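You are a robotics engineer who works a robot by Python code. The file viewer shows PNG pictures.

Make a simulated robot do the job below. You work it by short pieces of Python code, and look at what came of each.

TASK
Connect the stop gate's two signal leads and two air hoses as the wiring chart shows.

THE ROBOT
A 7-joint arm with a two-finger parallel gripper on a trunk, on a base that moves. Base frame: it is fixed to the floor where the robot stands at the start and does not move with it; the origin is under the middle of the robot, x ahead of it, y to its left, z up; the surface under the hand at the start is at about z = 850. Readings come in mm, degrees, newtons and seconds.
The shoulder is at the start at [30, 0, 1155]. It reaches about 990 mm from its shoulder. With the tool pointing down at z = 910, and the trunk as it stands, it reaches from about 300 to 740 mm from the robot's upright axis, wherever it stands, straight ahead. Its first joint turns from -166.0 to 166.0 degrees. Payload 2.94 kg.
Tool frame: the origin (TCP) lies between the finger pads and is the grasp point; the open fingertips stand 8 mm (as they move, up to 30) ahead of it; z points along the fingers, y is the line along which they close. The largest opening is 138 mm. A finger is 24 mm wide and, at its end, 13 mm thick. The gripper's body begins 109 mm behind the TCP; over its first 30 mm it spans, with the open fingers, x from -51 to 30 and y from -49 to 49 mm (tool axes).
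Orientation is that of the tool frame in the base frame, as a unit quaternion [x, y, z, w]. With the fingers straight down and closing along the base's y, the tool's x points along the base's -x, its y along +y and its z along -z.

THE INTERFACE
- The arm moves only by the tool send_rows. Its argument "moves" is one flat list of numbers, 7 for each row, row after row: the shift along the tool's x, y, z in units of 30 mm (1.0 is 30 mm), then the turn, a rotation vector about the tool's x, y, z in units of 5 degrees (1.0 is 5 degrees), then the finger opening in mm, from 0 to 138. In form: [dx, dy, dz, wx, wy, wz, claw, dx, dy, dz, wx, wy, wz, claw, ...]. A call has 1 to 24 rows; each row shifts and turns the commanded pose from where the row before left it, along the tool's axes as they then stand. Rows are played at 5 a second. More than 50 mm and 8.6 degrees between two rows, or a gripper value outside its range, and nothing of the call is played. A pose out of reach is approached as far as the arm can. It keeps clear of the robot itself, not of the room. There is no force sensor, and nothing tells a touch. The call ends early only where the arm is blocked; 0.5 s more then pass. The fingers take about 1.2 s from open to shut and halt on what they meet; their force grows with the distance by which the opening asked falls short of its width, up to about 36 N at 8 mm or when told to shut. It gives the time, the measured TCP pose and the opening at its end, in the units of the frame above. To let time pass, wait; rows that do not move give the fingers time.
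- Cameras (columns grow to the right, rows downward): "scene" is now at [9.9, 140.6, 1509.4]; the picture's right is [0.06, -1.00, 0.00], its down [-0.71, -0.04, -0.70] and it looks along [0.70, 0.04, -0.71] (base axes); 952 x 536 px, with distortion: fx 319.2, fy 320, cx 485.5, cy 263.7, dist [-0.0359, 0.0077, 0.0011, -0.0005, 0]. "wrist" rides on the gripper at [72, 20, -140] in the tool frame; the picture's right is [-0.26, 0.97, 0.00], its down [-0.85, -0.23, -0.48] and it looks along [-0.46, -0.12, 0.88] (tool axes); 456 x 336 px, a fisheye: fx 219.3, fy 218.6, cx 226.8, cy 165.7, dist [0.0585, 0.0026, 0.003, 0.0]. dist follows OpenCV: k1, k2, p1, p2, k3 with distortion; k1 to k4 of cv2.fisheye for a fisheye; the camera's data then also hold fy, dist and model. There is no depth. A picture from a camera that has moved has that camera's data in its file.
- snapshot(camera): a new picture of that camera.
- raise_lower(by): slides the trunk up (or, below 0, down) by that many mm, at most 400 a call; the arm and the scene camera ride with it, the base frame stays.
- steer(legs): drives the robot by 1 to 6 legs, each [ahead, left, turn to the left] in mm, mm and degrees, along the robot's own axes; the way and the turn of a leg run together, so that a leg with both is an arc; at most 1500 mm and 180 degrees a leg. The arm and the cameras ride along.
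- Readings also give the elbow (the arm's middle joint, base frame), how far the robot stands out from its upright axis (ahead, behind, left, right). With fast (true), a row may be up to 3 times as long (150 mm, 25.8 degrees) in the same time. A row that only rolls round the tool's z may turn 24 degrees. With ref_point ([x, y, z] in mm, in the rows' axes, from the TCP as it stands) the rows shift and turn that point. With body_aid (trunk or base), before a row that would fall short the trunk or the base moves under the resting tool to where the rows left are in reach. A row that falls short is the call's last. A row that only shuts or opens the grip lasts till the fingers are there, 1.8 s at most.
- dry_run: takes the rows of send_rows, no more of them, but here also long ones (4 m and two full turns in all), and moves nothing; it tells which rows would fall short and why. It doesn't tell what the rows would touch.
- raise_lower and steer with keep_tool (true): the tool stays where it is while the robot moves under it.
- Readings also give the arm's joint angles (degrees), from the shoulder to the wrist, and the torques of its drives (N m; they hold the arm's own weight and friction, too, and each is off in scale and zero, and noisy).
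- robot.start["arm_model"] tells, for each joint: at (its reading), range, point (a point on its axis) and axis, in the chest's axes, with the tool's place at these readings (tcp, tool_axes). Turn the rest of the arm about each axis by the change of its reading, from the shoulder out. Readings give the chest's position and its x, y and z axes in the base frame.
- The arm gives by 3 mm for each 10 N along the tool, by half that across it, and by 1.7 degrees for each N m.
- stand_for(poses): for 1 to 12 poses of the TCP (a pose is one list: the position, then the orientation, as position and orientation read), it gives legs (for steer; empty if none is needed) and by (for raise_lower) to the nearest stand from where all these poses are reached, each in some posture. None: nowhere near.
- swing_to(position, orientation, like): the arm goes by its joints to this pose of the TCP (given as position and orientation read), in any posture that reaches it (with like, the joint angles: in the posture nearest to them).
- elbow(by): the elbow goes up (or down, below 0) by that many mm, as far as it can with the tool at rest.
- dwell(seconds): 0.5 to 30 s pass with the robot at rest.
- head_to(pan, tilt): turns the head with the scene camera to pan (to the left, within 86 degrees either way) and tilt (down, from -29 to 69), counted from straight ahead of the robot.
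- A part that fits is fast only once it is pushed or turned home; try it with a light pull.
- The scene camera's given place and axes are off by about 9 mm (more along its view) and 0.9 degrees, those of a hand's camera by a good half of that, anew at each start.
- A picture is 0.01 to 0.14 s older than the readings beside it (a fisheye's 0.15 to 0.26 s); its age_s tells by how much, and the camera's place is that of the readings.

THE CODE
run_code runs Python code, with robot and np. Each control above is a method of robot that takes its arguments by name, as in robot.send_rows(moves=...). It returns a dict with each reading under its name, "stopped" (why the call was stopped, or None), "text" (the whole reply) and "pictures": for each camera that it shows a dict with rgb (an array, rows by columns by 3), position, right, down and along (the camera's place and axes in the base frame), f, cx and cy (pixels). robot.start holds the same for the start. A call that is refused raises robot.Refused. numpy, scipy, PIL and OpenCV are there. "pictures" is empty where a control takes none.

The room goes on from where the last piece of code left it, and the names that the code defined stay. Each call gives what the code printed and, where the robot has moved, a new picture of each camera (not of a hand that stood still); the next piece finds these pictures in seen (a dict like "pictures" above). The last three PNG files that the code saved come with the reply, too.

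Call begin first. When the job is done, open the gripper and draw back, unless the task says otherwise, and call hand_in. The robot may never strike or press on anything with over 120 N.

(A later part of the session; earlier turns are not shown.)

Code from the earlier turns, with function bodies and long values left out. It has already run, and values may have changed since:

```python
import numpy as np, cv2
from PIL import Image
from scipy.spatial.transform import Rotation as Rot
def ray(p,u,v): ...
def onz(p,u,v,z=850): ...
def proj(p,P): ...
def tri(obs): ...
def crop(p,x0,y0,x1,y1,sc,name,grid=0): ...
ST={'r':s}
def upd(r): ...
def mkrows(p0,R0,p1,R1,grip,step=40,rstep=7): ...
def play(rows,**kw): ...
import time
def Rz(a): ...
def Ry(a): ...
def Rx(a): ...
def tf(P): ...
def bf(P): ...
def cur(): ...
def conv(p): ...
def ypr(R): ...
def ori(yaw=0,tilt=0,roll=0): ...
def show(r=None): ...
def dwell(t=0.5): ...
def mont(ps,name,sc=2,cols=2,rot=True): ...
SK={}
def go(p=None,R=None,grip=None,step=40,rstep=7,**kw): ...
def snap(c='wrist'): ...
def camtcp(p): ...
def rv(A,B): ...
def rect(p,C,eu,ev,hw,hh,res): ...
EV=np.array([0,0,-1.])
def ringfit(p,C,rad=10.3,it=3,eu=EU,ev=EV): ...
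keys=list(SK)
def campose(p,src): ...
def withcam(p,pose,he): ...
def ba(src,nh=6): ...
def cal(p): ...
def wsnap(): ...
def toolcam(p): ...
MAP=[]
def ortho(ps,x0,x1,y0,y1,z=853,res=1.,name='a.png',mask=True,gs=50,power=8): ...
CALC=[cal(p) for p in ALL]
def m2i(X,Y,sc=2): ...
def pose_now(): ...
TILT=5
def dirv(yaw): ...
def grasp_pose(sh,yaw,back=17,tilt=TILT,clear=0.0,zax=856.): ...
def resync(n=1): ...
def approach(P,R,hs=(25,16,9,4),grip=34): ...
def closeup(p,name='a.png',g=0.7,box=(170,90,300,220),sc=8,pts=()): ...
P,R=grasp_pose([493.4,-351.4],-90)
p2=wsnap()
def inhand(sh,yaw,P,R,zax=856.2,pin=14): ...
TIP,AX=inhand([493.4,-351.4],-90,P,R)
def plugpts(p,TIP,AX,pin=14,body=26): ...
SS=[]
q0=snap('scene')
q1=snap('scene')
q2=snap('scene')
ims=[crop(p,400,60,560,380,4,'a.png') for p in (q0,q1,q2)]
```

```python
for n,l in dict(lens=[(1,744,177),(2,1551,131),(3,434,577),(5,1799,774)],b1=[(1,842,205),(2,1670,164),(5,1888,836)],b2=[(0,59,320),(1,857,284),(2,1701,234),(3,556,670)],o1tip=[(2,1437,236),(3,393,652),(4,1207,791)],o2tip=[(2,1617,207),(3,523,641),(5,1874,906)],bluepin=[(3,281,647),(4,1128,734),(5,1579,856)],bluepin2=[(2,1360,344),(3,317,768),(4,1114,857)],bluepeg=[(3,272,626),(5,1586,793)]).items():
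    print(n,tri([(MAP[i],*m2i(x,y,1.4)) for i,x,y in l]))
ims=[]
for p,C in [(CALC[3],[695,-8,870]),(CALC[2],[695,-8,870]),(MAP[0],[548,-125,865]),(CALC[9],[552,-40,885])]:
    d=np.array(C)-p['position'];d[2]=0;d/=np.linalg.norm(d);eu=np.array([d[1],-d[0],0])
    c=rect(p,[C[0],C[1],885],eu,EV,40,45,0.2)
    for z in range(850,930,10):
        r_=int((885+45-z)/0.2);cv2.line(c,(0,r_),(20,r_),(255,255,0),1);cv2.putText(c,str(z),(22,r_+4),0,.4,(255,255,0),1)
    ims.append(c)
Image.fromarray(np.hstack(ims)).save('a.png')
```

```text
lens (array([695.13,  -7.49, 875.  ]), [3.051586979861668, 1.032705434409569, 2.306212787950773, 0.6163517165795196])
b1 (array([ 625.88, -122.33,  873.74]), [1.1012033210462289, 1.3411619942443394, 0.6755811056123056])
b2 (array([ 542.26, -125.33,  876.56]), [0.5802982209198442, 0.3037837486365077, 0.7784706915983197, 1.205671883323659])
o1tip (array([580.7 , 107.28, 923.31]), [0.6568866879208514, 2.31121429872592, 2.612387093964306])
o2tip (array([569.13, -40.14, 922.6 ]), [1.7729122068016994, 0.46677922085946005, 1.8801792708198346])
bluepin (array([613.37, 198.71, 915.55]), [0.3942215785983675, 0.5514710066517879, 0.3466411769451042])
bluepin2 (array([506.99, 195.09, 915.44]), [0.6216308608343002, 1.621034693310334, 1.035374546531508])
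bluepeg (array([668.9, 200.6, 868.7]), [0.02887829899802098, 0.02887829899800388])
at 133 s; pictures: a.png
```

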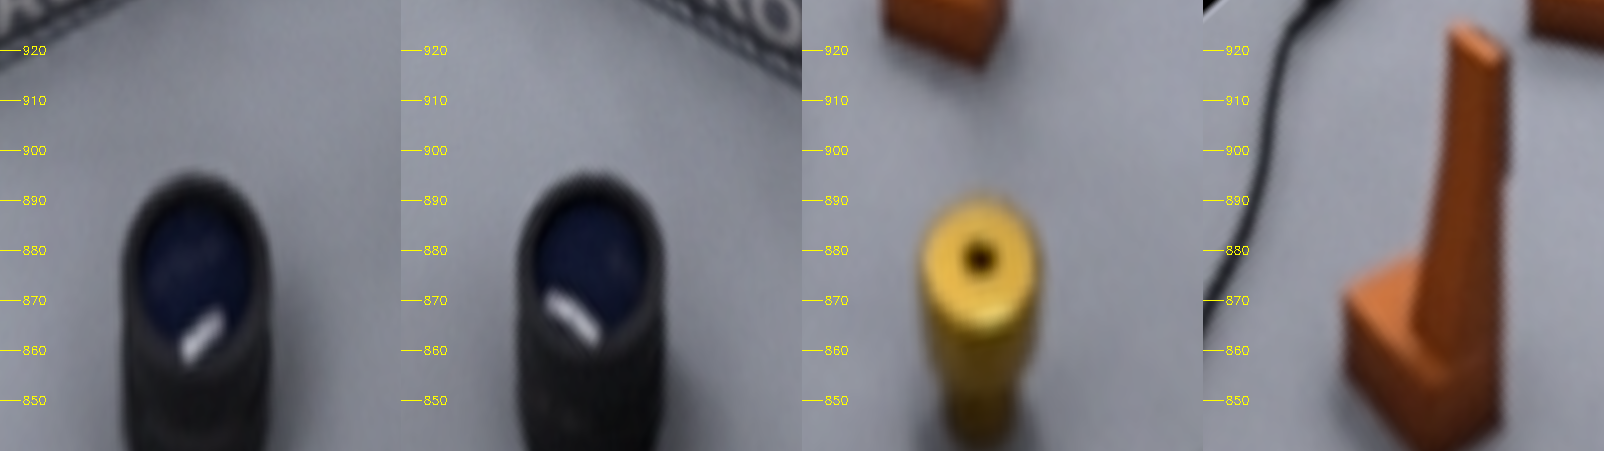

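```python
NS=20
class Cable:
    def __init__(s,X,L=405,EI=160,w=0.00025,Wp=0.06,mu=0.6,mup=0.35):
        s.X=X.copy();s.h=L/NS;s.EI=EI;s.w=w;s.Wp=Wp;s.mu=mu;s.mup=mup
        n=NS+2 # 0..NS cable nodes, NS+1 centre of the hinged plug
        s.l0=np.r_[np.full(NS,s.h),24.]
        s.m=np.r_[np.full(NS+1,w*s.h),Wp];s.m[NS]+=0.0
        s.r=np.r_[np.full(NS,852.),855.,856.]
        D=np.zeros((NS-1,n))
        for i in range(NS-1): D[i,i:i+3]=[1,-2,1]
        s.K=EI/s.h**3*D.T@D
        s.N=np.zeros(n)
    def step(s,A,dA,B=None,its=14):
        "A: clamped rear point, dA: direction in which the cable leaves; B=(hinge point, plug centre) if held"
        n=NS+2;X0=s.X.copy();X=s.X.copy();ks=2.;kc=.3;kp=5.
        kb=2*s.EI/s.h**3
        for it in range(its):
            g=s.K@X;H=np.kron(s.K,np.eye(3))
            g[:,2]+=s.m
            e=X[1]-X[0]-dA*s.h;g[1]+=kb*e;g[0]-=kb*e
            H[0:6,0:6]+=kb*np.kron([[1,-1],[-1,1]],np.eye(3))
            g[0]+=kp*(X[0]-A);H[0:3,0:3]+=kp*np.eye(3)
            if B is not None:
                for j,b in zip((NS,NS+1),B): g[j]+=kp*(X[j]-b);H[3*j:3*j+3,3*j:3*j+3]+=kp*np.eye(3)
            d=X[1:]-X[:-1];l=np.linalg.norm(d,axis=1);t=d/l[:,None];f=.1*ks*(l-s.l0)
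            g[1:]+=f[:,None]*t;g[:-1]-=f[:,None]*t
            for i in range(n-1):
                tt=np.outer(t[i],t[i]);k=.1*ks*tt+max(f[i],0)/l[i]*(np.eye(3)-tt)
                H[3*i:3*i+3,3*i:3*i+3]+=k;H[3*i+3:3*i+6,3*i+3:3*i+6]+=k;H[3*i:3*i+3,3*i+3:3*i+6]-=k;H[3*i+3:3*i+6,3*i:3*i+3]-=k
            pen=s.r-X[:,2];c=pen>0;N=np.where(c,kc*pen,0);g[:,2]-=N
            s.N=.6*s.N+.4*np.minimum(N,.15)
            dx=(X-X0)[:,:2];mu=np.r_[np.full(NS+1,s.mu),s.mup];cf=mu*s.N/np.sqrt((dx**2).sum(1)+.02**2)
            g[:,:2]+=cf[:,None]*dx
            dg=np.stack([cf,cf,np.where(pen>-0.05,kc,0)],1)+2e-5
            g+=1e-5*(X-X0)
            dX=-np.linalg.solve(H+np.diag(dg.ravel()),g.ravel()).reshape(n,3)
            mx=np.abs(dX).max();X+=dX*min(1,6/max(mx,1e-9));X[:,2]=np.maximum(X[:,2],s.r-.4)
        s.X=X;return X
OBJ={'lens':(695,-8,15,877),'b1':(626,-122,12,876),'b2':(542,-125,12,876),'o1':(569,103,17,923),'o2':(555,-40,20,923)}
def clear(X):
    P=np.concatenate([X[:-1]+(X[1:]-X[:-1])*a for a in (0,.25,.5,.75)]+[X[-1:],X[-1:]+(X[-1:]-X[-2:-1])])
    out={}
    for k,(x,y,r,z) in OBJ.items():
        out[k]=np.hypot(np.maximum(np.hypot(P[:,0]-x,P[:,1]-y)-r,0),np.maximum(P[:,2]-z,0)).min()-2
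    for k,(lo,hi) in dict(blue=([497,173,850],[625,225,916]),blue2=([625,183,850],[687,220,868]),dev=([778,-480,850],[860,180,955])).items():
        out[k]=np.linalg.norm(np.maximum(np.maximum(np.array(lo)-P,P-np.array(hi)),0),axis=1).min()-2
    return out
def hang(A,yaw,**kw):
    d=-dirv(yaw);X=[np.array(A,float)]
    for i in range(NS+1):
        a=min(np.pi/2,(i+.5)*.5);X.append(X[-1]+20.3*(d*np.cos(a)+np.array([0,0,-np.sin(a)])))
    c=Cable(np.array(X),**kw)
    for i in range(10): c.step(np.array(A,float),d)
    return c
def runA(c,way,ds=6):
    "way: (x,y,z,yaw) of the held plug's rear end"
    tr=[]
    for a,b in zip(way[:-1],way[1:]):
        a=np.array(a,float);b=np.array(b,float);n=int(max(np.linalg.norm(b[:3]-a[:3])/ds,abs(b[3]-a[3])/4,1))
        for i in range(1,n+1):
            q=a+(b-a)*i/n;tr.append(c.step(q[:3],-dirv(q[3])).copy())
    return tr
def runB(c,A,yawA,way,ds=6):
    tr=[]
    for a,b in zip(way[:-1],way[1:]):
        a=np.array(a,float);b=np.array(b,float);n=int(max(np.linalg.norm(b[:3]-a[:3])/ds,1))
        for i in range(1,n+1):
            q=a+(b-a)*i/n;tr.append(c.step(np.array(A,float),-dirv(yawA),B=(q[:3],q[:3]+[24,0,0])).copy())
    return tr
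def draw(trs,box=(420,800,-520,420),sc=1.0):
    x0,x1,y0,y1=box
    im=np.full((int((x1-x0)*sc),int((y1-y0)*sc),3),235,np.uint8)
    px=lambda P:(int((y1-P[1])*sc),int((x1-P[0])*sc))
    for k,(x,y,r,z) in OBJ.items(): cv2.circle(im,px((x,y)),int(r*sc),(230,140,0),-1)
    cv2.rectangle(im,px((497,173)),px((625,225)),(0,0,200),-1);cv2.rectangle(im,px((625,183)),px((687,220)),(90,90,250),-1);cv2.line(im,px((778,180)),px((778,-480)),(0,0,0),2)
    for k in SK: cv2.circle(im,px(SK[k]),4,(0,0,0),-1)
    for tr,col in trs:
        for X in tr[::5]:
            for a,b in zip(X[:-1],X[1:]): cv2.line(im,px(a),px(b),(255,120,120) if max(a[2],b[2])<880 else (190,190,190),1)
        for a,b in zip(tr[-1][:-1],tr[-1][1:]): cv2.line(im,px(a),px(b),col,2)
    return im
def minclear(tr):
    cs=[clear(X) for X in tr];return {k:round(min(c[k] for c in cs)) for k in cs[0]}
t0=time.time()
c=hang([490,36,1377],-90);print(c.X[[0,2,4,8,NS,NS+1]])
ims=[]
for way in ([(760,-230,1377,0),(760,-230,1310,0),(700,-200,1250,0),(630,-190,1180,0),(600,-130,1100,20),(630,-60,1020,20),(690,-27,950,0),(720,-27,894,0),(742,-27,894,0)],
            [(760,-300,1377,0),(760,-300,1310,0),(700,-250,1230,0),(630,-210,1160,0),(590,-130,1080,30),(630,-50,1000,20),(690,-27,930,0),(720,-27,894,0),(742,-27,894,0)]):
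    c=hang(way[0][:3],0);tr=runA(c,way);print(minclear(tr),c.X[NS:])
    b=c.X[NS];tr2=runB(c,way[-1][:3],0,[b,b+[0,0,50],[720,-173,900],[720,-173,894],[743,-173,894]]);print(minclear(tr2))
    ims.append(draw([(tr,(0,0,0)),(tr2,(0,150,0))],box=(450,800,-400,100),sc=1.8))
Image.fromarray(np.hstack(ims)).save('a.png');print(time.time()-t0)
```

```text
[[ 490.     36.   1376.97]
 [ 490.     65.41 1351.08]
 [ 490.     75.69 1310.68]
 [ 490.     80.03 1227.19]
 [ 490.     80.61  978.61]
 [ 490.     80.61  954.31]]
{'lens': 6, 'b1': 57, 'b2': -2, 'o1': 119, 'o2': -2, 'blue': 198, 'blue2': 209, 'dev': 34} [[ 664.47 -218.3   854.96]
 [ 688.49 -216.77  855.8 ]]
{'lens': 4, 'b1': 10, 'b2': -2, 'o1': 125, 'o2': 12, 'blue': 197, 'blue2': 204, 'dev': -2}
{'lens': 10, 'b1': 26, 'b2': -2, 'o1': 134, 'o2': 9, 'blue': 204, 'blue2': 211, 'dev': 34} [[ 669.48 -276.79  854.96]
 [ 693.06 -281.62  855.8 ]]
{'lens': 7, 'b1': 23, 'b2': 21, 'o1': 143, 'o2': 35, 'blue': 209, 'blue2': 211, 'dev': -2}
5.58533501625061
at 133 s; pictures: a.png
```

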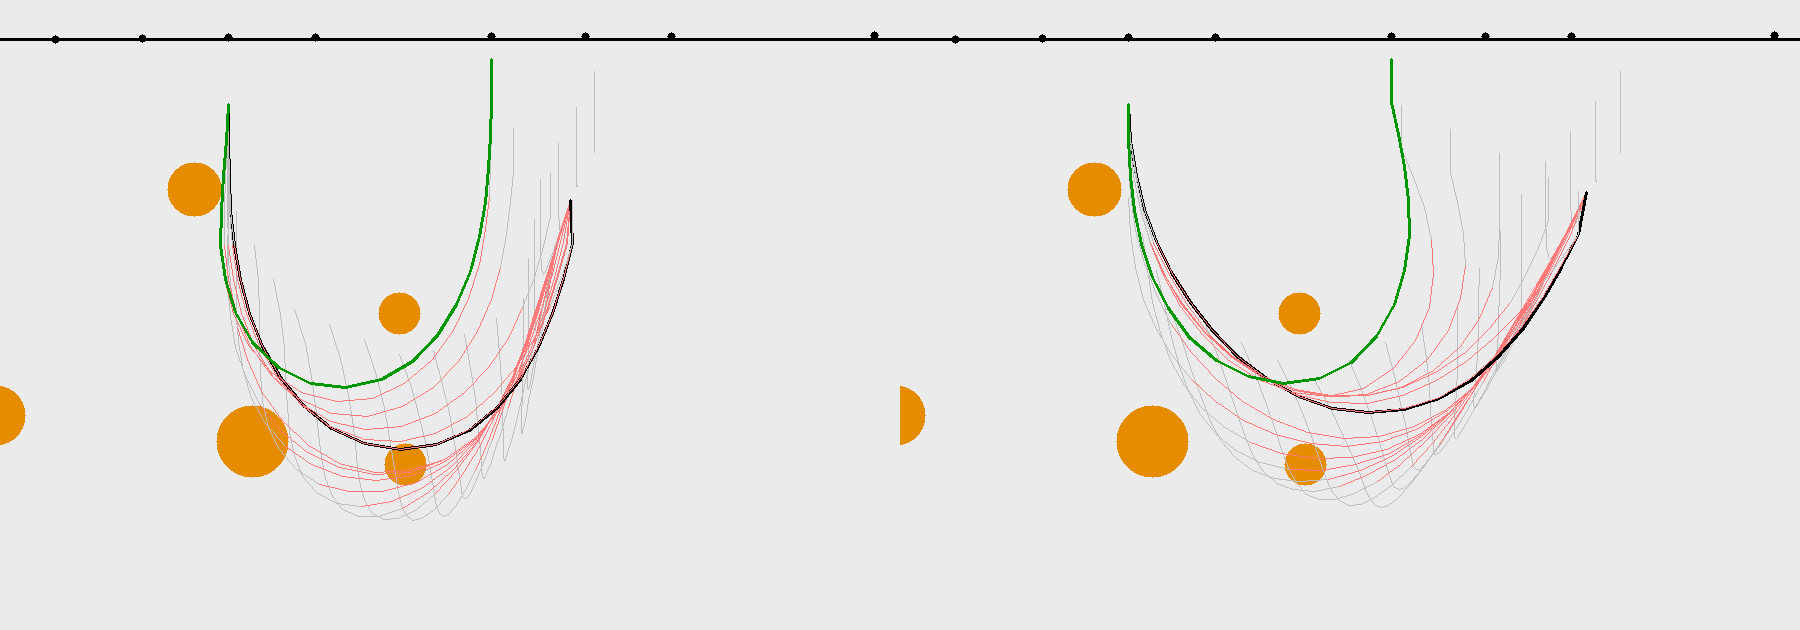

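```python
def tryway(way,second,variants=({},),A=None):
    res=[];trs=[]
    for kw in variants:
        c=hang(way[0][:3],way[0][3],**kw);tr=runA(c,way,8);m1=minclear(tr[::2]);b=c.X[NS].copy();pb=c.X[NS+1].copy()
        tr2=runB(c,way[-1][:3],0,[b,b+[0,0,45]]+second,8);m2=minclear(tr2[::2])
        print(kw,{k:v for k,v in m1.items() if v<45},b,pb,'|',{k:v for k,v in m2.items() if v<45 and k!='dev'})
        trs+=[(tr,(0,0,0)),(tr2,(0,150,0))]
    return trs
VAR=({},dict(EI=100,mu=.9,mup=.6),dict(EI=240,mu=.4,mup=.2))
sec=[[722,-173,900],[722,-173,894],[743,-173,894]]
ims=[]
for way in ([(765,-290,1377,0),(765,-290,1305,0),(730,-270,1255,0),(700,-230,1190,0),(690,-150,1110,0),(710,-70,1020,0),(722,-27,950,0),(722,-27,894,0),(742,-27,894,0)],
            [(765,-330,1377,0),(765,-330,1305,0),(730,-300,1255,0),(700,-240,1190,0),(680,-150,1110,10),(700,-70,1020,10),(720,-27,950,0),(722,-27,894,0),(742,-27,894,0)]):
    ims.append(draw(tryway(way,sec,VAR),box=(450,800,-400,100),sc=1.8))
Image.fromarray(np.hstack(ims)).save('a.png')
```

```text
{} {'lens': 3, 'b1': 7, 'b2': 36, 'o2': 16, 'dev': 34} [ 681.85 -272.71  854.96] [ 704.33 -280.99  855.8 ] | {'lens': 3, 'b1': 18, 'b2': 30, 'o2': 26}
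{'EI': 100, 'mu': 0.9, 'mup': 0.6} {'lens': -2, 'b1': -2, 'o2': 34, 'dev': 34} [ 696.81 -274.66  854.96] [ 719.1  -283.48  855.8 ] | {'lens': -2, 'b1': -2, 'o2': 35}
{'EI': 240, 'mu': 0.4, 'mup': 0.2} {'lens': 8, 'b1': 19, 'b2': 17, 'o2': 15, 'dev': 34} [ 664.6  -279.72  854.95] [ 688.59 -278.46  855.8 ] | {'lens': 7, 'b1': 19, 'b2': 22, 'o2': 30}
{} {'lens': 7, 'b1': 8, 'b2': 43, 'o2': 32, 'dev': 34} [ 683.62 -304.42  854.96] [ 704.33 -316.48  855.8 ] | {'lens': 7, 'b1': 7, 'b2': 36}
{'EI': 100, 'mu': 0.9, 'mup': 0.6} {'lens': 2, 'b1': -2, 'o2': 43, 'dev': 34} [ 698.61 -307.75  854.96] [ 719.1  -320.21  855.8 ] | {'lens': 2, 'b1': -2}
{'EI': 240, 'mu': 0.4, 'mup': 0.2} {'lens': 9, 'b1': 19, 'b2': 28, 'o2': 29, 'dev': 34} [ 666.1  -304.31  854.95] [ 688.59 -312.68  855.8 ] | {'lens': 8, 'b1': 13, 'b2': 25, 'o2': 31}
at 133 s; pictures: a.png
```

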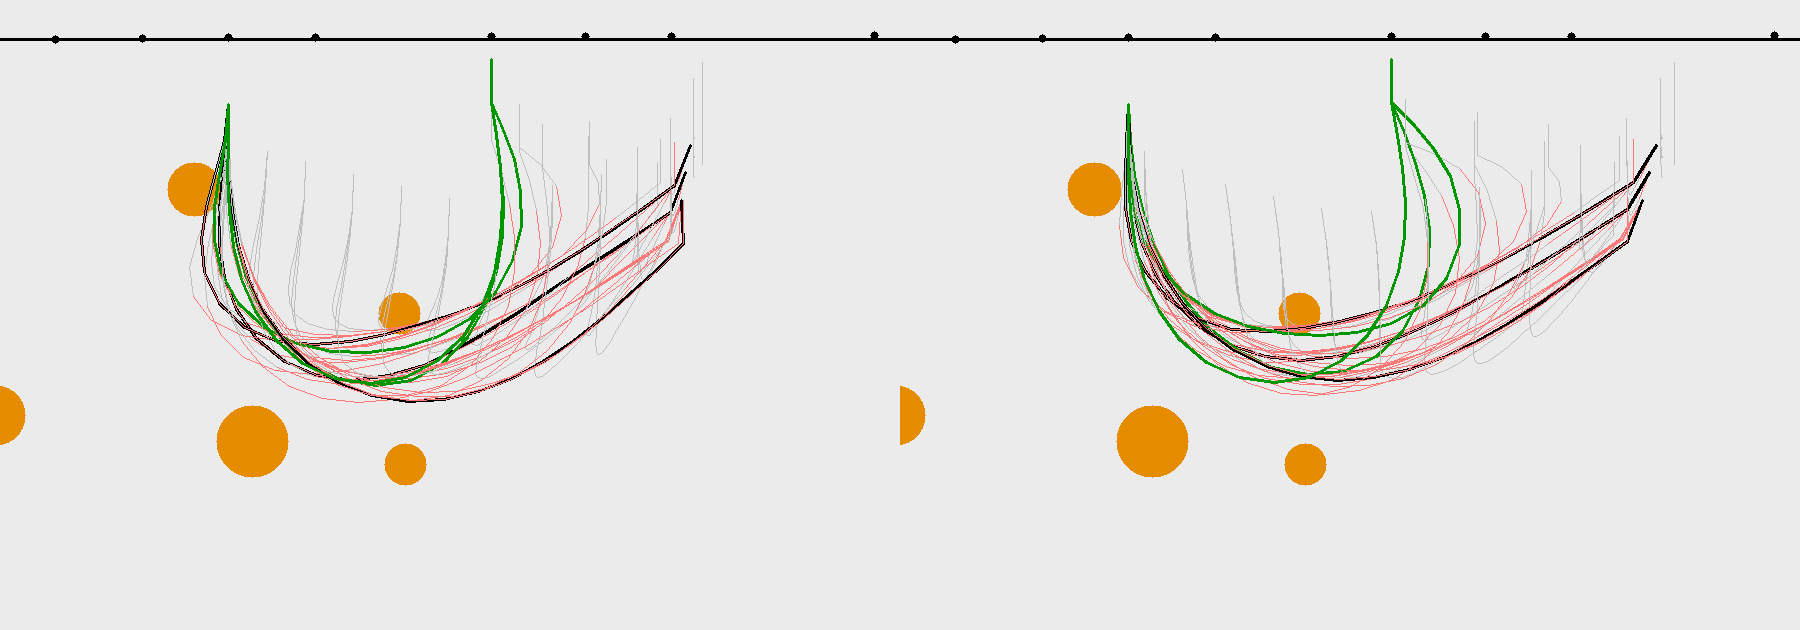

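```python
def pdir(yaw,pitch): return dirv(yaw)*np.cos(np.radians(pitch))+np.array([0,0,np.sin(np.radians(pitch))])
def runA(c,way,ds=6):
    tr=[]
    for a,b in zip(way[:-1],way[1:]):
        a=np.array(a,float);b=np.array(b,float);n=int(max(np.linalg.norm(b[:3]-a[:3])/ds,abs(b[3]-a[3])/4,1))
        for i in range(1,n+1):
            q=a+(b-a)*i/n;tr.append(c.step(q[:3],-pdir(q[3],q[4] if len(q)>4 else 0)).copy())
    return tr
PL={'len':50}
def rearpose(q):
    R=ori(q[3],HT+(q[4] if len(q)>4 else 0))
    return np.array(q[:3],float)-R@(TIP-AX*PL['len']),R
HT=TILT
def gorear(q,step=12,rstep=3):
    P,R=rearpose(q);return go(P,R,step=step,rstep=rstep)
def dry(poses,step=40):
    p0,R0=ST['cmd'];rows=[]
    for P,R in poses:
        rows+=mkrows(p0,R0,np.array(P,float),R,ST['grip'],step=400,rstep=45);p0,R0=np.array(P,float),R
    r=robot.dry_run(moves=[float(x) for row in rows for x in row]);print(r['text'])
carry=[(490,20,1430,-80,25),(500,-150,1430,-40,35),(560,-290,1420,0,35),(745,-290,1390,0,35)]
lay=[(745,-290,1390,0,35),(745,-290,1315,0,35),(715,-270,1260,0,25),(685,-230,1190,0,10),(675,-155,1110,5,0),(695,-85,1020,5,0),(718,-45,950,0,0),(722,-27,894,0,0),(742,-27,894,0,0)]
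Image.fromarray(draw(tryway(lay,sec,VAR),box=(450,800,-400,100),sc=1.8)).save('a.png')
dry([rearpose(q) for q in carry+lay[1:]])
```

```text
{} {'lens': 5, 'b1': 25, 'b2': 28, 'o2': 17, 'dev': 34} [ 681.32 -275.11  854.96] [ 703.8  -283.45  855.8 ] | {'lens': 5, 'b1': 23, 'b2': 29, 'o2': 29}
{'EI': 100, 'mu': 0.9, 'mup': 0.6} {'lens': 1, 'b1': 14, 'b2': 40, 'o2': 24, 'dev': 34} [ 688.92 -274.78  854.96] [ 711.26 -283.48  855.8 ] | {'lens': 1, 'b1': 14, 'b2': 38, 'o2': 29}
{'EI': 240, 'mu': 0.4, 'mup': 0.2} {'lens': 8, 'b1': 34, 'b2': 17, 'o2': 15, 'dev': 34} [ 667.43 -277.38  854.95] [ 691.19 -280.91  855.8 ] | {'lens': 8, 'b1': 26, 'b2': 21, 'o2': 29}
would fall short: row 1, 2, 3 (row 1: joint 6 at its end (1 is at the shoulder); short by 57.0 mm and 26.0 degrees; another posture of the arm reaches the last pose; with body_aid the robot looks for a place from which the rows are in reach)
at 134 s; pictures: scene, wrist, a.png
```

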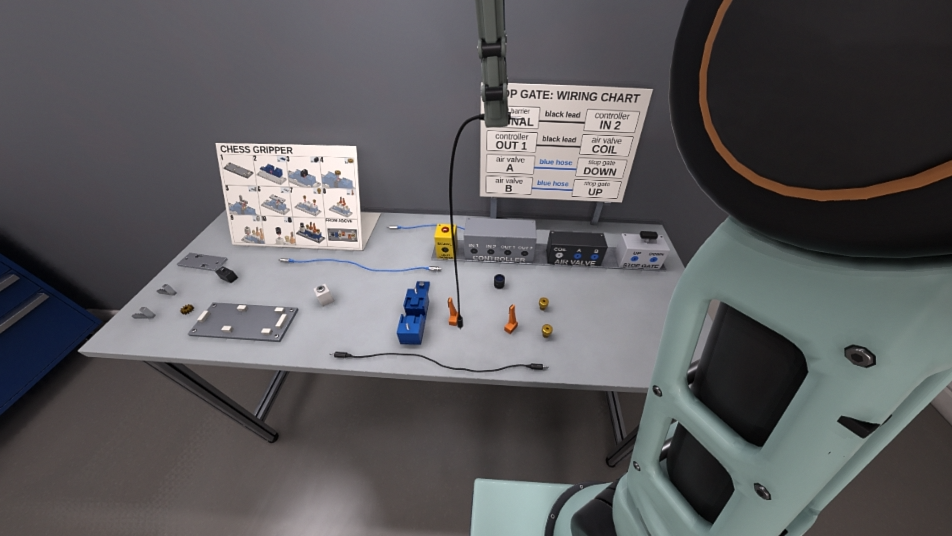

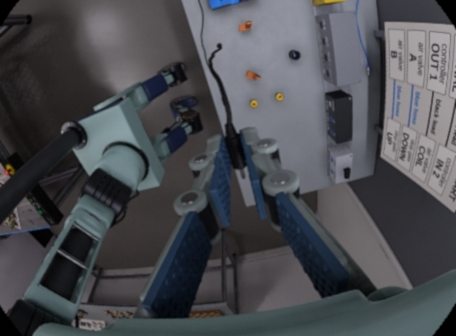

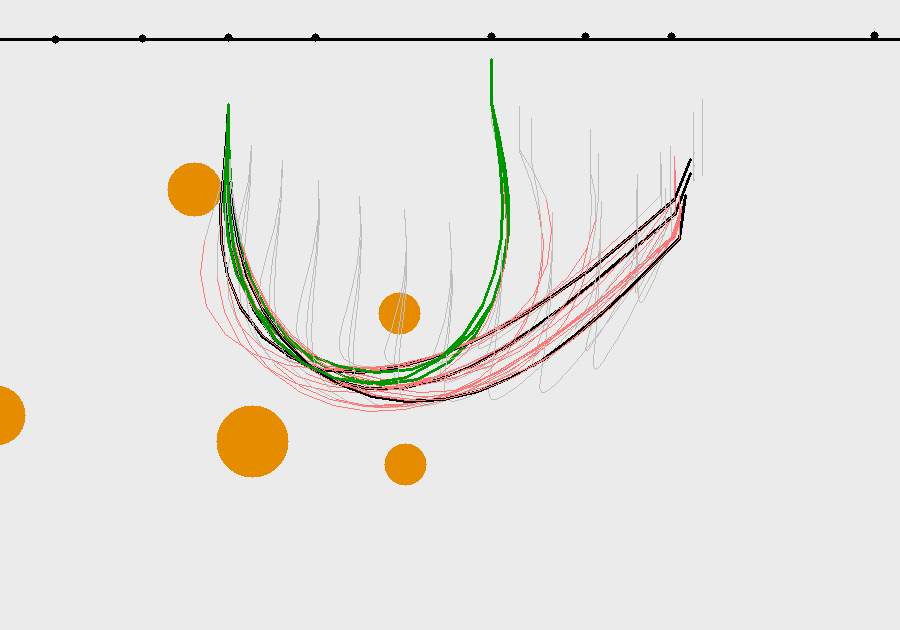

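```python
r=upd(robot.raise_lower(by=70));dwell();resync();show()
carry=[(490,30,1435,-60,5),(500,-120,1430,-20,20),(560,-290,1420,0,30),(745,-290,1390,0,35)]
dry([rearpose(q) for q in carry+lay[1:]])
```

```text
t 136.2 p [ 490.35   12.59 1470.8 ] yaw,tilt,roll [-89.88   4.89  -0.01] w 12.6 j [-32.2, 8.3, -5.9, 59.1, -3.9, 114.8, 114.9] base [ 114.23 -150.29] 0.2 chest z 1223.8
every row is in reach
at 136 s; pictures: scene, wrist
```

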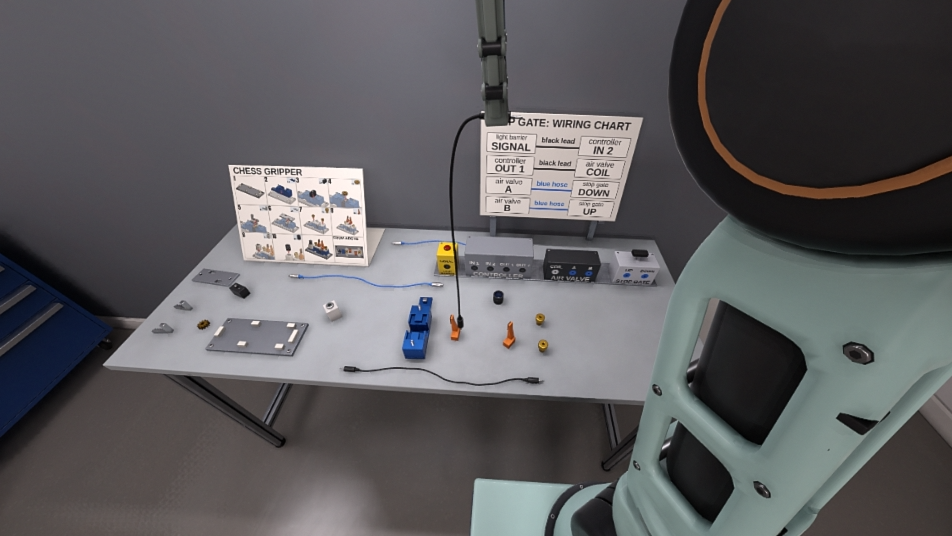

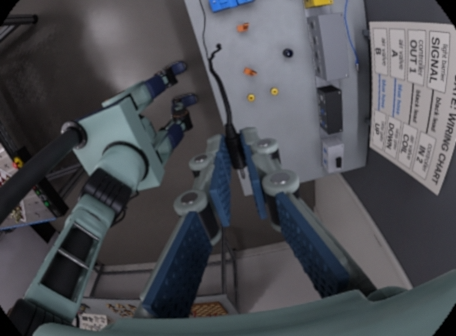

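```python
def smooth(P,R,n=None,vmax=16,grip=None):
    p0,R0=ST['cmd'];P=np.array(P,float)
    if grip is not None: ST['grip']=grip
    rvv=Rot.from_matrix(R0.T@R).as_rotvec()
    if n is None: n=int(np.clip(max(np.linalg.norm(P-p0)/vmax,np.degrees(np.linalg.norm(rvv))/4)*1.57,5,24))
    ss=(1-np.cos(np.linspace(0,np.pi,n+1)))/2
    rows=[];pa,Ra=p0,R0
    for s_ in ss[1:]:
        pb=p0+(P-p0)*s_;Rb=R0@Rot.from_rotvec(rvv*s_).as_matrix()
        rows+=mkrows(pa,Ra,pb,Rb,ST['grip'],step=48,rstep=8.4);pa,Ra=pb,Rb
    r=play(rows);ST['cmd']=(P,R)
    if r.get('stopped') or np.linalg.norm(cur()[0]-P)>8:
        print('!! deviation',cur()[0]-P,r['text'][:300])
        if r.get('stopped'): ST['cmd']=cur();raise RuntimeError('stopped')
    return r
def srear(q,**kw): return smooth(*rearpose(q),**kw)
for q in carry: srear(q)
dwell(3);show()
SS=[]
for i in range(3):
    SS.append(snap('scene'));dwell(0.5)
Image.fromarray(np.hstack([crop(p,500,60,720,380,3,'a.png') for p in SS])).save('a.png')
```

```text
t 153.2 p [ 744.42 -290.04 1416.9 ] yaw,tilt,roll [-0.45 39.72  0.16] w 12.6 j [-24.4, 18.0, -57.9, 74.7, 36.9, 61.4, -34.9] base [ 114.23 -150.29] 0.2 chest z 1223.9
at 155 s; pictures: scene, wrist, a.png
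```

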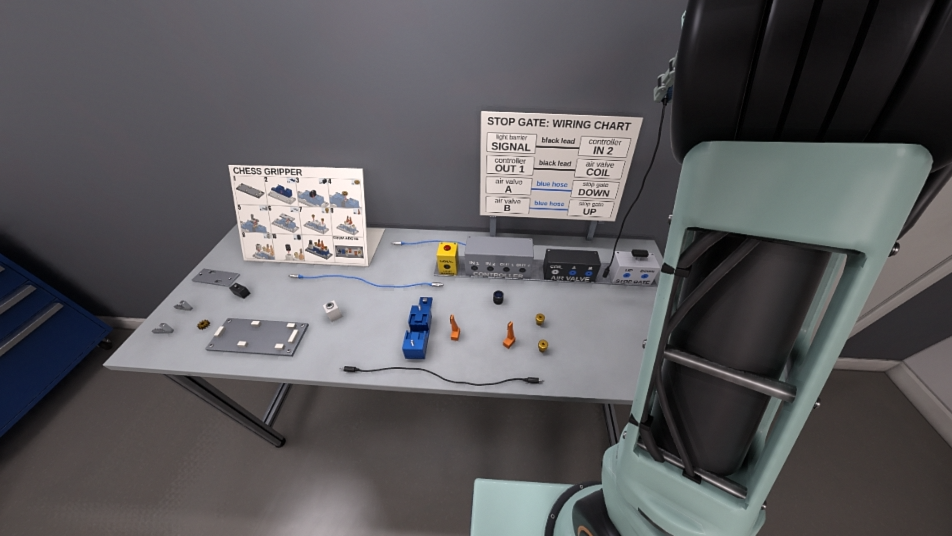

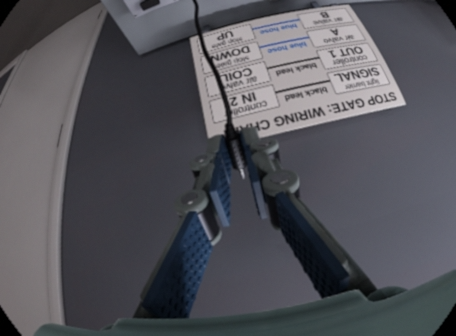

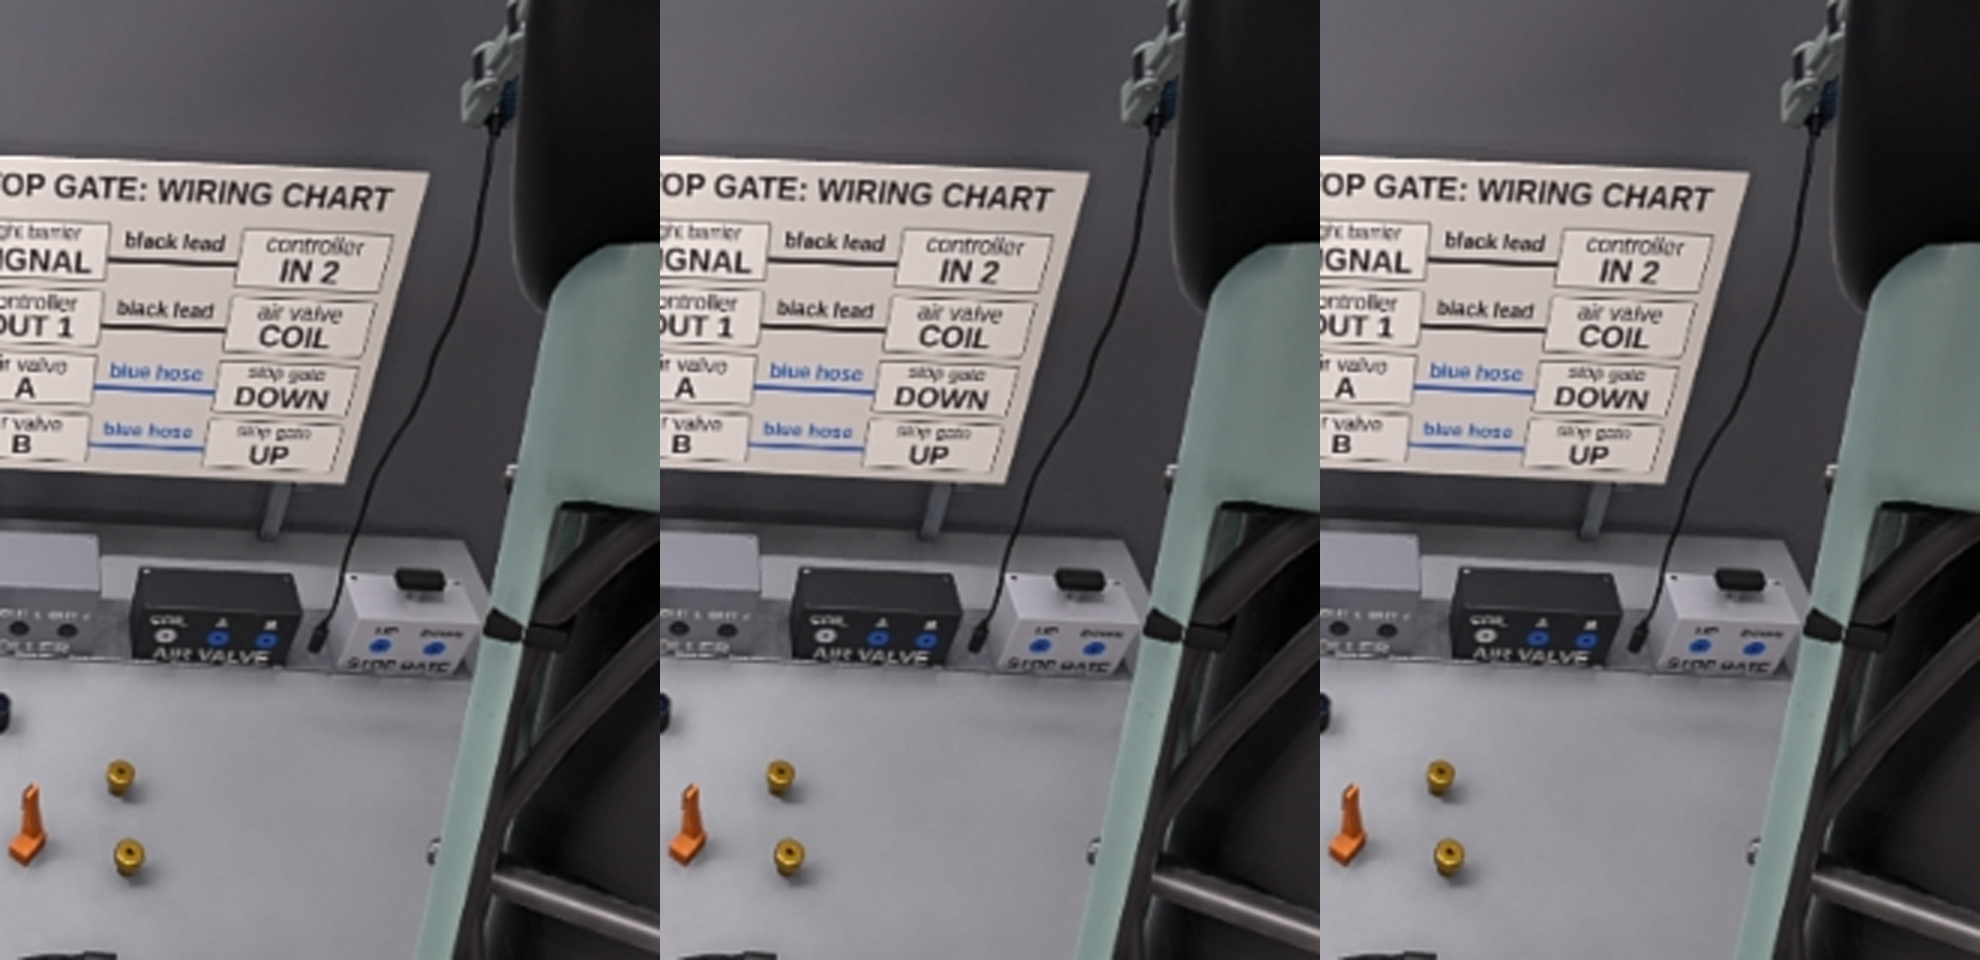

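```python
Sx=SS[-1]
pts=[(SK['SIG'],None),(SK['IN1'],None),(SK['IN2'],None),(SK['OUT1'],None),(SK['OUT2'],None),(SK['COIL'],None),(SK['A'],None),(SK['B'],None),(SK['UP'],None),(SK['DOWN'],None)]
c=crop(Sx,420,230,680,390,7,'b.png',grid=10)
for P_ in [SK[k] for k in keys]+[[626,-122,876],[542,-125,876],[695,-8,877]]:
    u,v=proj(Sx,P_)[0];cv2.circle(c,(int((u-420+.5)*7),int((v-230+.5)*7)),3,(255,0,0),-1)
Image.fromarray(c).save('b.png')
SS=[]
for q in [(745,-290,1335,0,35),(738,-285,1300,0,32),(715,-270,1260,0,25),(685,-230,1190,0,10)]:
    srear(q,vmax=10);dwell();SS.append(snap('scene'))
Image.fromarray(np.hstack([crop(p,490,130,680,380,2.5,'a.png') for p in SS])).save('a.png')
```

```text
at 165 s; pictures: scene, wrist, b.png, a.png
```

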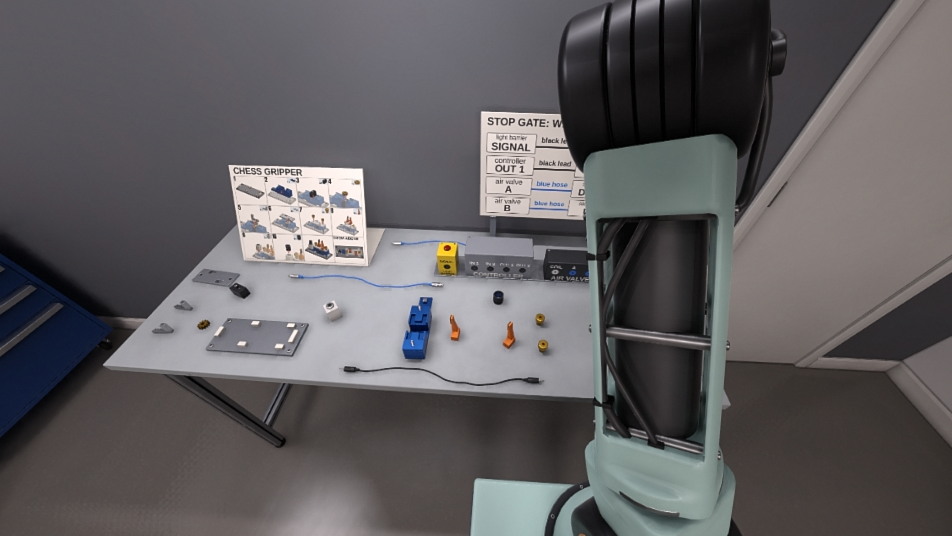

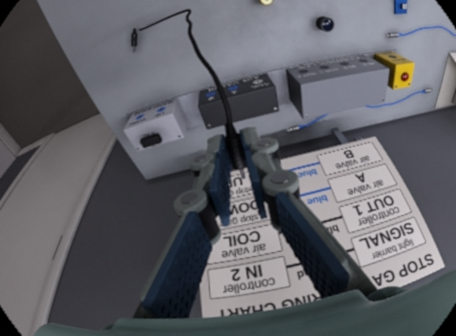

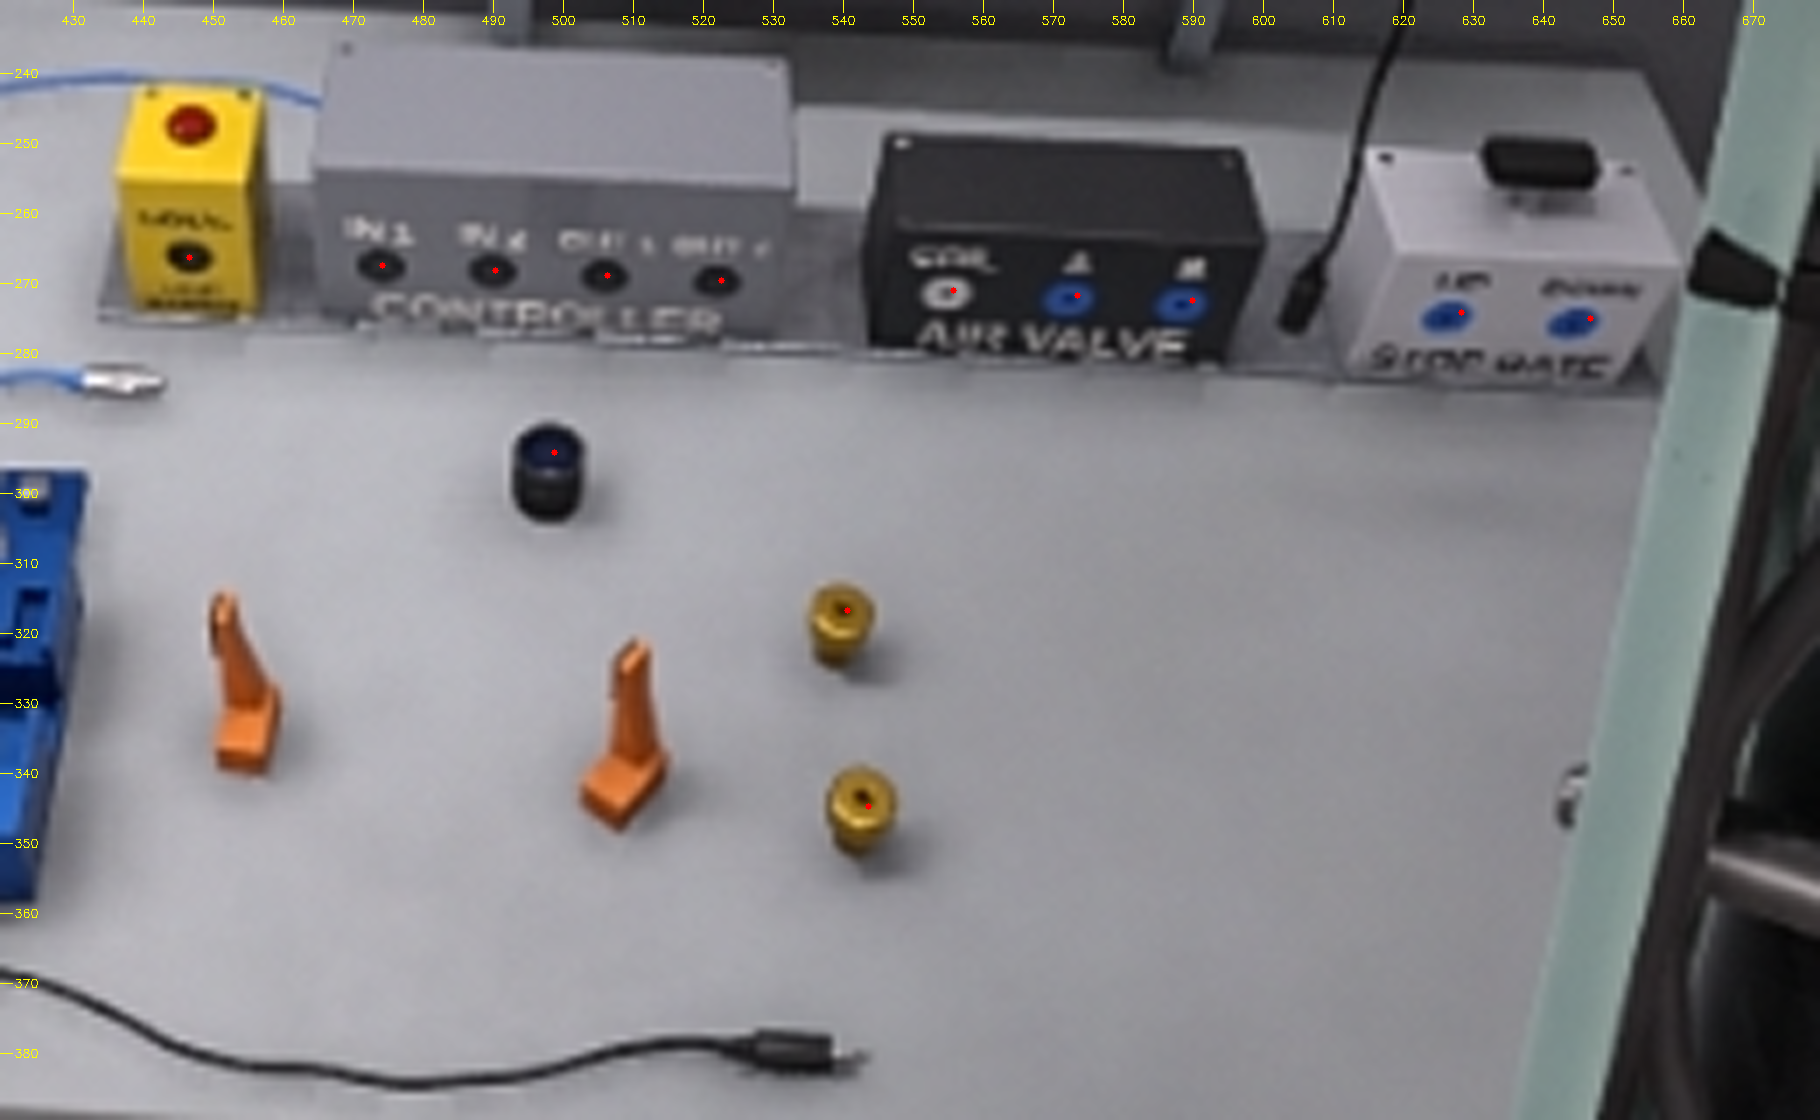

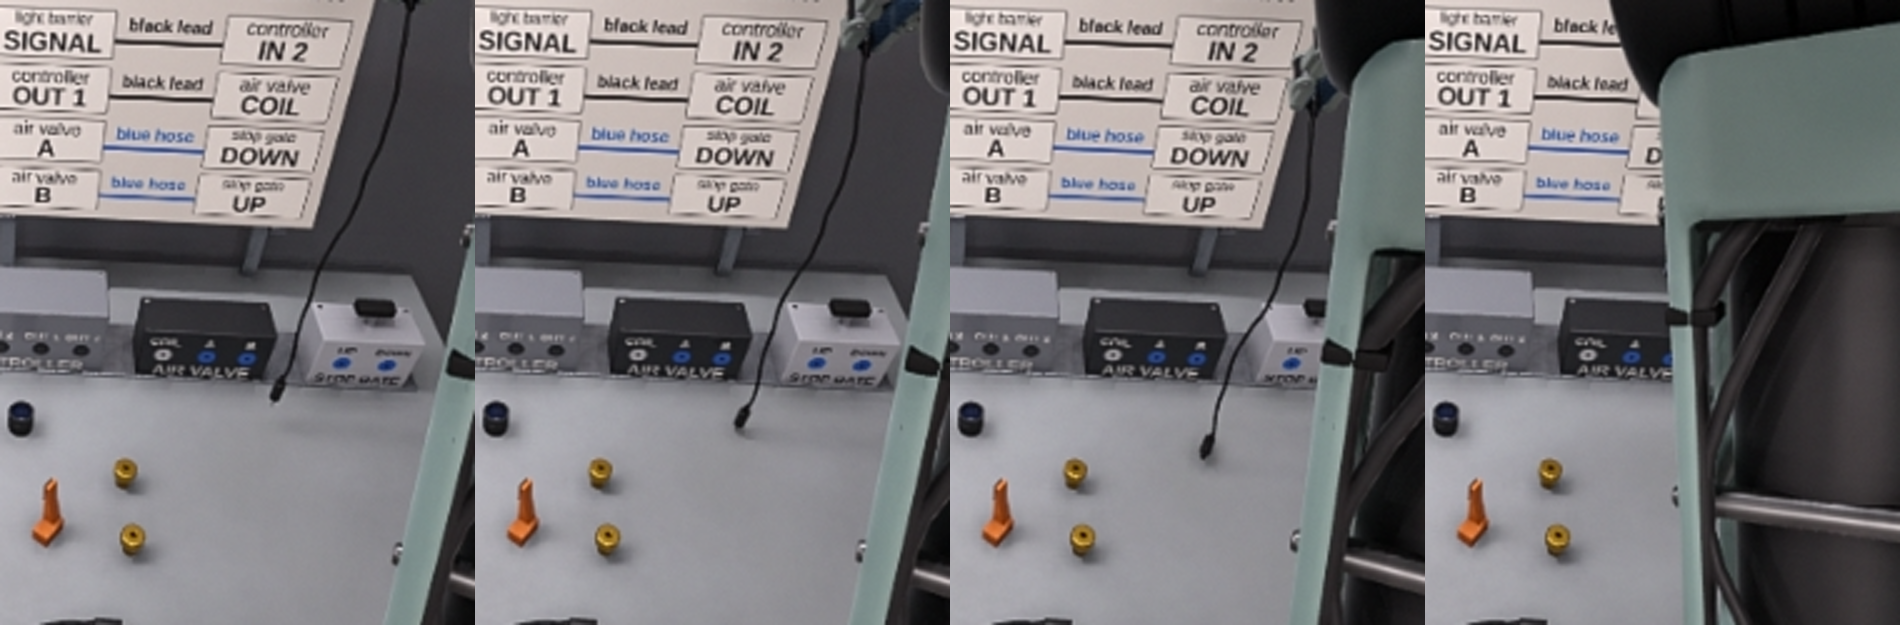

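```python
p=wsnap();show()
ortho([p],450,850,-560,100,z=855,res=0.5,mask=False)
```

```text
t 165.1 p [ 696.21 -231.04 1212.1 ] yaw,tilt,roll [-0.18 14.91  0.14] w 12.6 j [-29.4, 27.4, -54.5, 89.3, 30.7, 62.2, -30.6] base [ 114.23 -150.29] 0.2 chest z 1224.8
at 165 s; pictures: a.png
```

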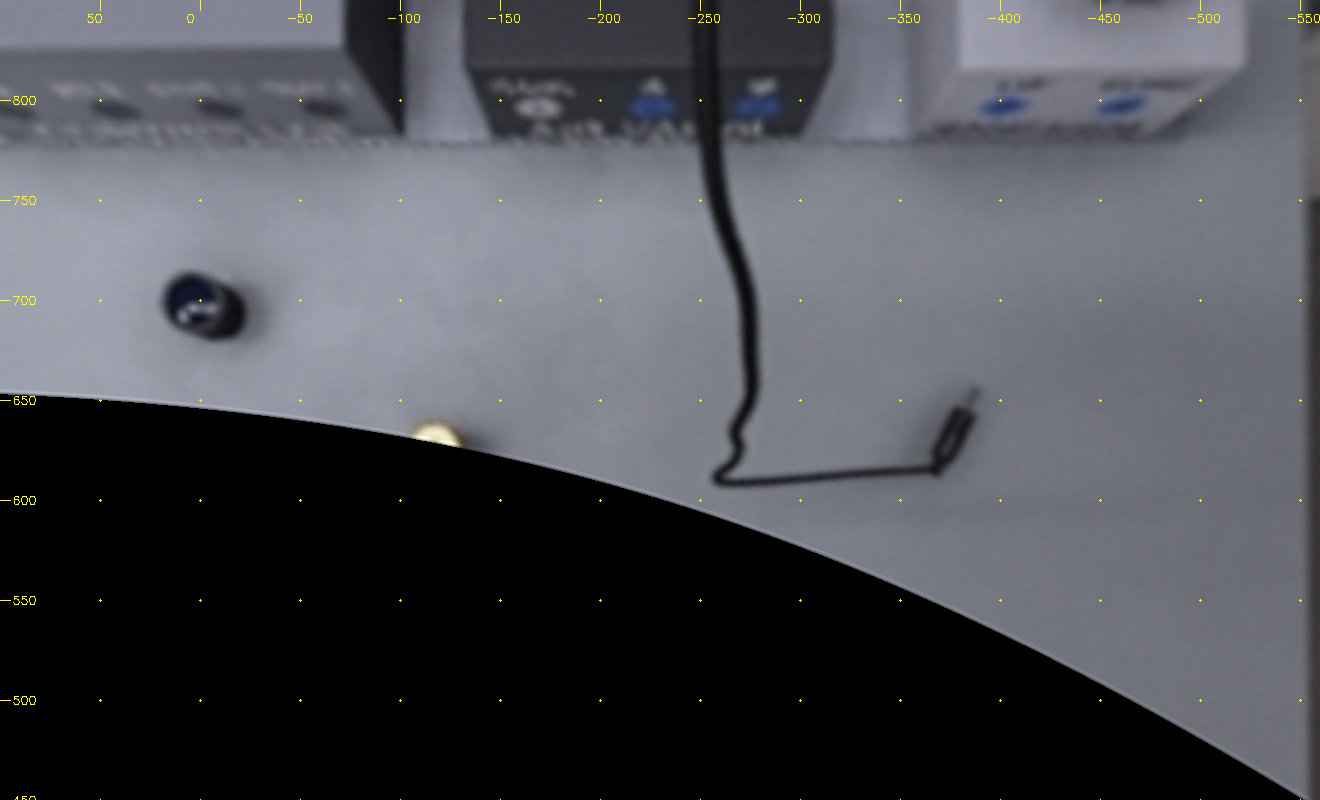

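```python
def init_state(q,Bp,byaw,**kw):
    c=hang(q[:3]+np.array([0,0,150.]),q[3],**kw)
    b0=c.X[NS].copy();b1=np.array([Bp[0],Bp[1],855.])
    for a in np.linspace(0,1,40):
        b=b0+(b1-b0)*a;c.step(q[:3]+np.array([0,0,150.*(1-a)]),-pdir(q[3],q[4]),B=(b,b+24*dirv(byaw)))
    return c
def tryfrom(way,Bp,byaw,second,variants):
    trs=[]
    for kw in variants:
        c=init_state(np.array(way[0],float),Bp,byaw,**kw);tr=runA(c,way,8);m1=minclear(tr[::2]);b=c.X[NS].copy()
        tr2=runB(c,way[-1][:3],0,[b,b+[0,0,45]]+second,8);m2=minclear(tr2[::2])
        print(kw,{k:v for k,v in m1.items() if v<45},b,'|',{k:v for k,v in m2.items() if v<45 and k!='dev'})
        trs+=[(tr,(0,0,0)),(tr2,(0,150,0))]
    return trs
VAR=(dict(mup=.1),dict(EI=100,mu=.9,mup=.3),dict(EI=240,mu=.4,mup=.05))
ims=[]
for way,sec_ in (([(685,-230,1190,0,10),(670,-150,1120,5,0),(670,-70,1040,5,0),(700,-30,960,0,0),(722,-27,894,0,0),(742,-27,894,0,0)],[[680,-230,900]]+sec),
            ([(685,-230,1190,0,10),(740,-170,1100,20,0),(735,-90,1000,30,0),(722,-40,930,20,0),(722,-27,894,0,0),(742,-27,894,0,0)],[[640,-300,1000],[620,-190,1080],[600,-190,1000],[680,-200,930]]+sec)):
    ims.append(draw(tryfrom(way,(615,-368),-28,sec_,VAR),box=(450,800,-450,50),sc=1.8))
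Image.fromarray(np.hstack(ims)).save('a.png')
```

```text
{'mup': 0.1} {'lens': 13, 'b1': -2, 'dev': 44} [ 615.47 -365.86  854.96] | {'lens': 9, 'b1': -2, 'b2': 31, 'o2': 44}
{'EI': 100, 'mu': 0.9, 'mup': 0.3} {'lens': 12, 'b1': -2, 'dev': 44} [ 615.2  -367.4   854.96] | {'lens': 15, 'b1': -2}
{'EI': 240, 'mu': 0.4, 'mup': 0.05} {'lens': 13, 'b1': -2, 'dev': 44} [ 614.36 -356.85  854.95] | {'lens': 7, 'b1': -2, 'b2': 16, 'o2': 25}
{'mup': 0.1} {'lens': 12, 'b1': -2, 'dev': 44} [ 614.83 -368.73  854.96] | {'lens': 10, 'b1': -2, 'b2': 37}
{'EI': 100, 'mu': 0.9, 'mup': 0.3} {'lens': 11, 'b1': 17, 'dev': 44} [ 614.92 -368.16  854.96] | {'lens': 13, 'b1': -2}
{'EI': 240, 'mu': 0.4, 'mup': 0.05} {'lens': 15, 'b1': -2, 'dev': 44} [ 615.6  -372.75  854.95] | {'lens': 8, 'b1': -2, 'b2': 23, 'o2': 30}
at 165 s; pictures: a.png
```

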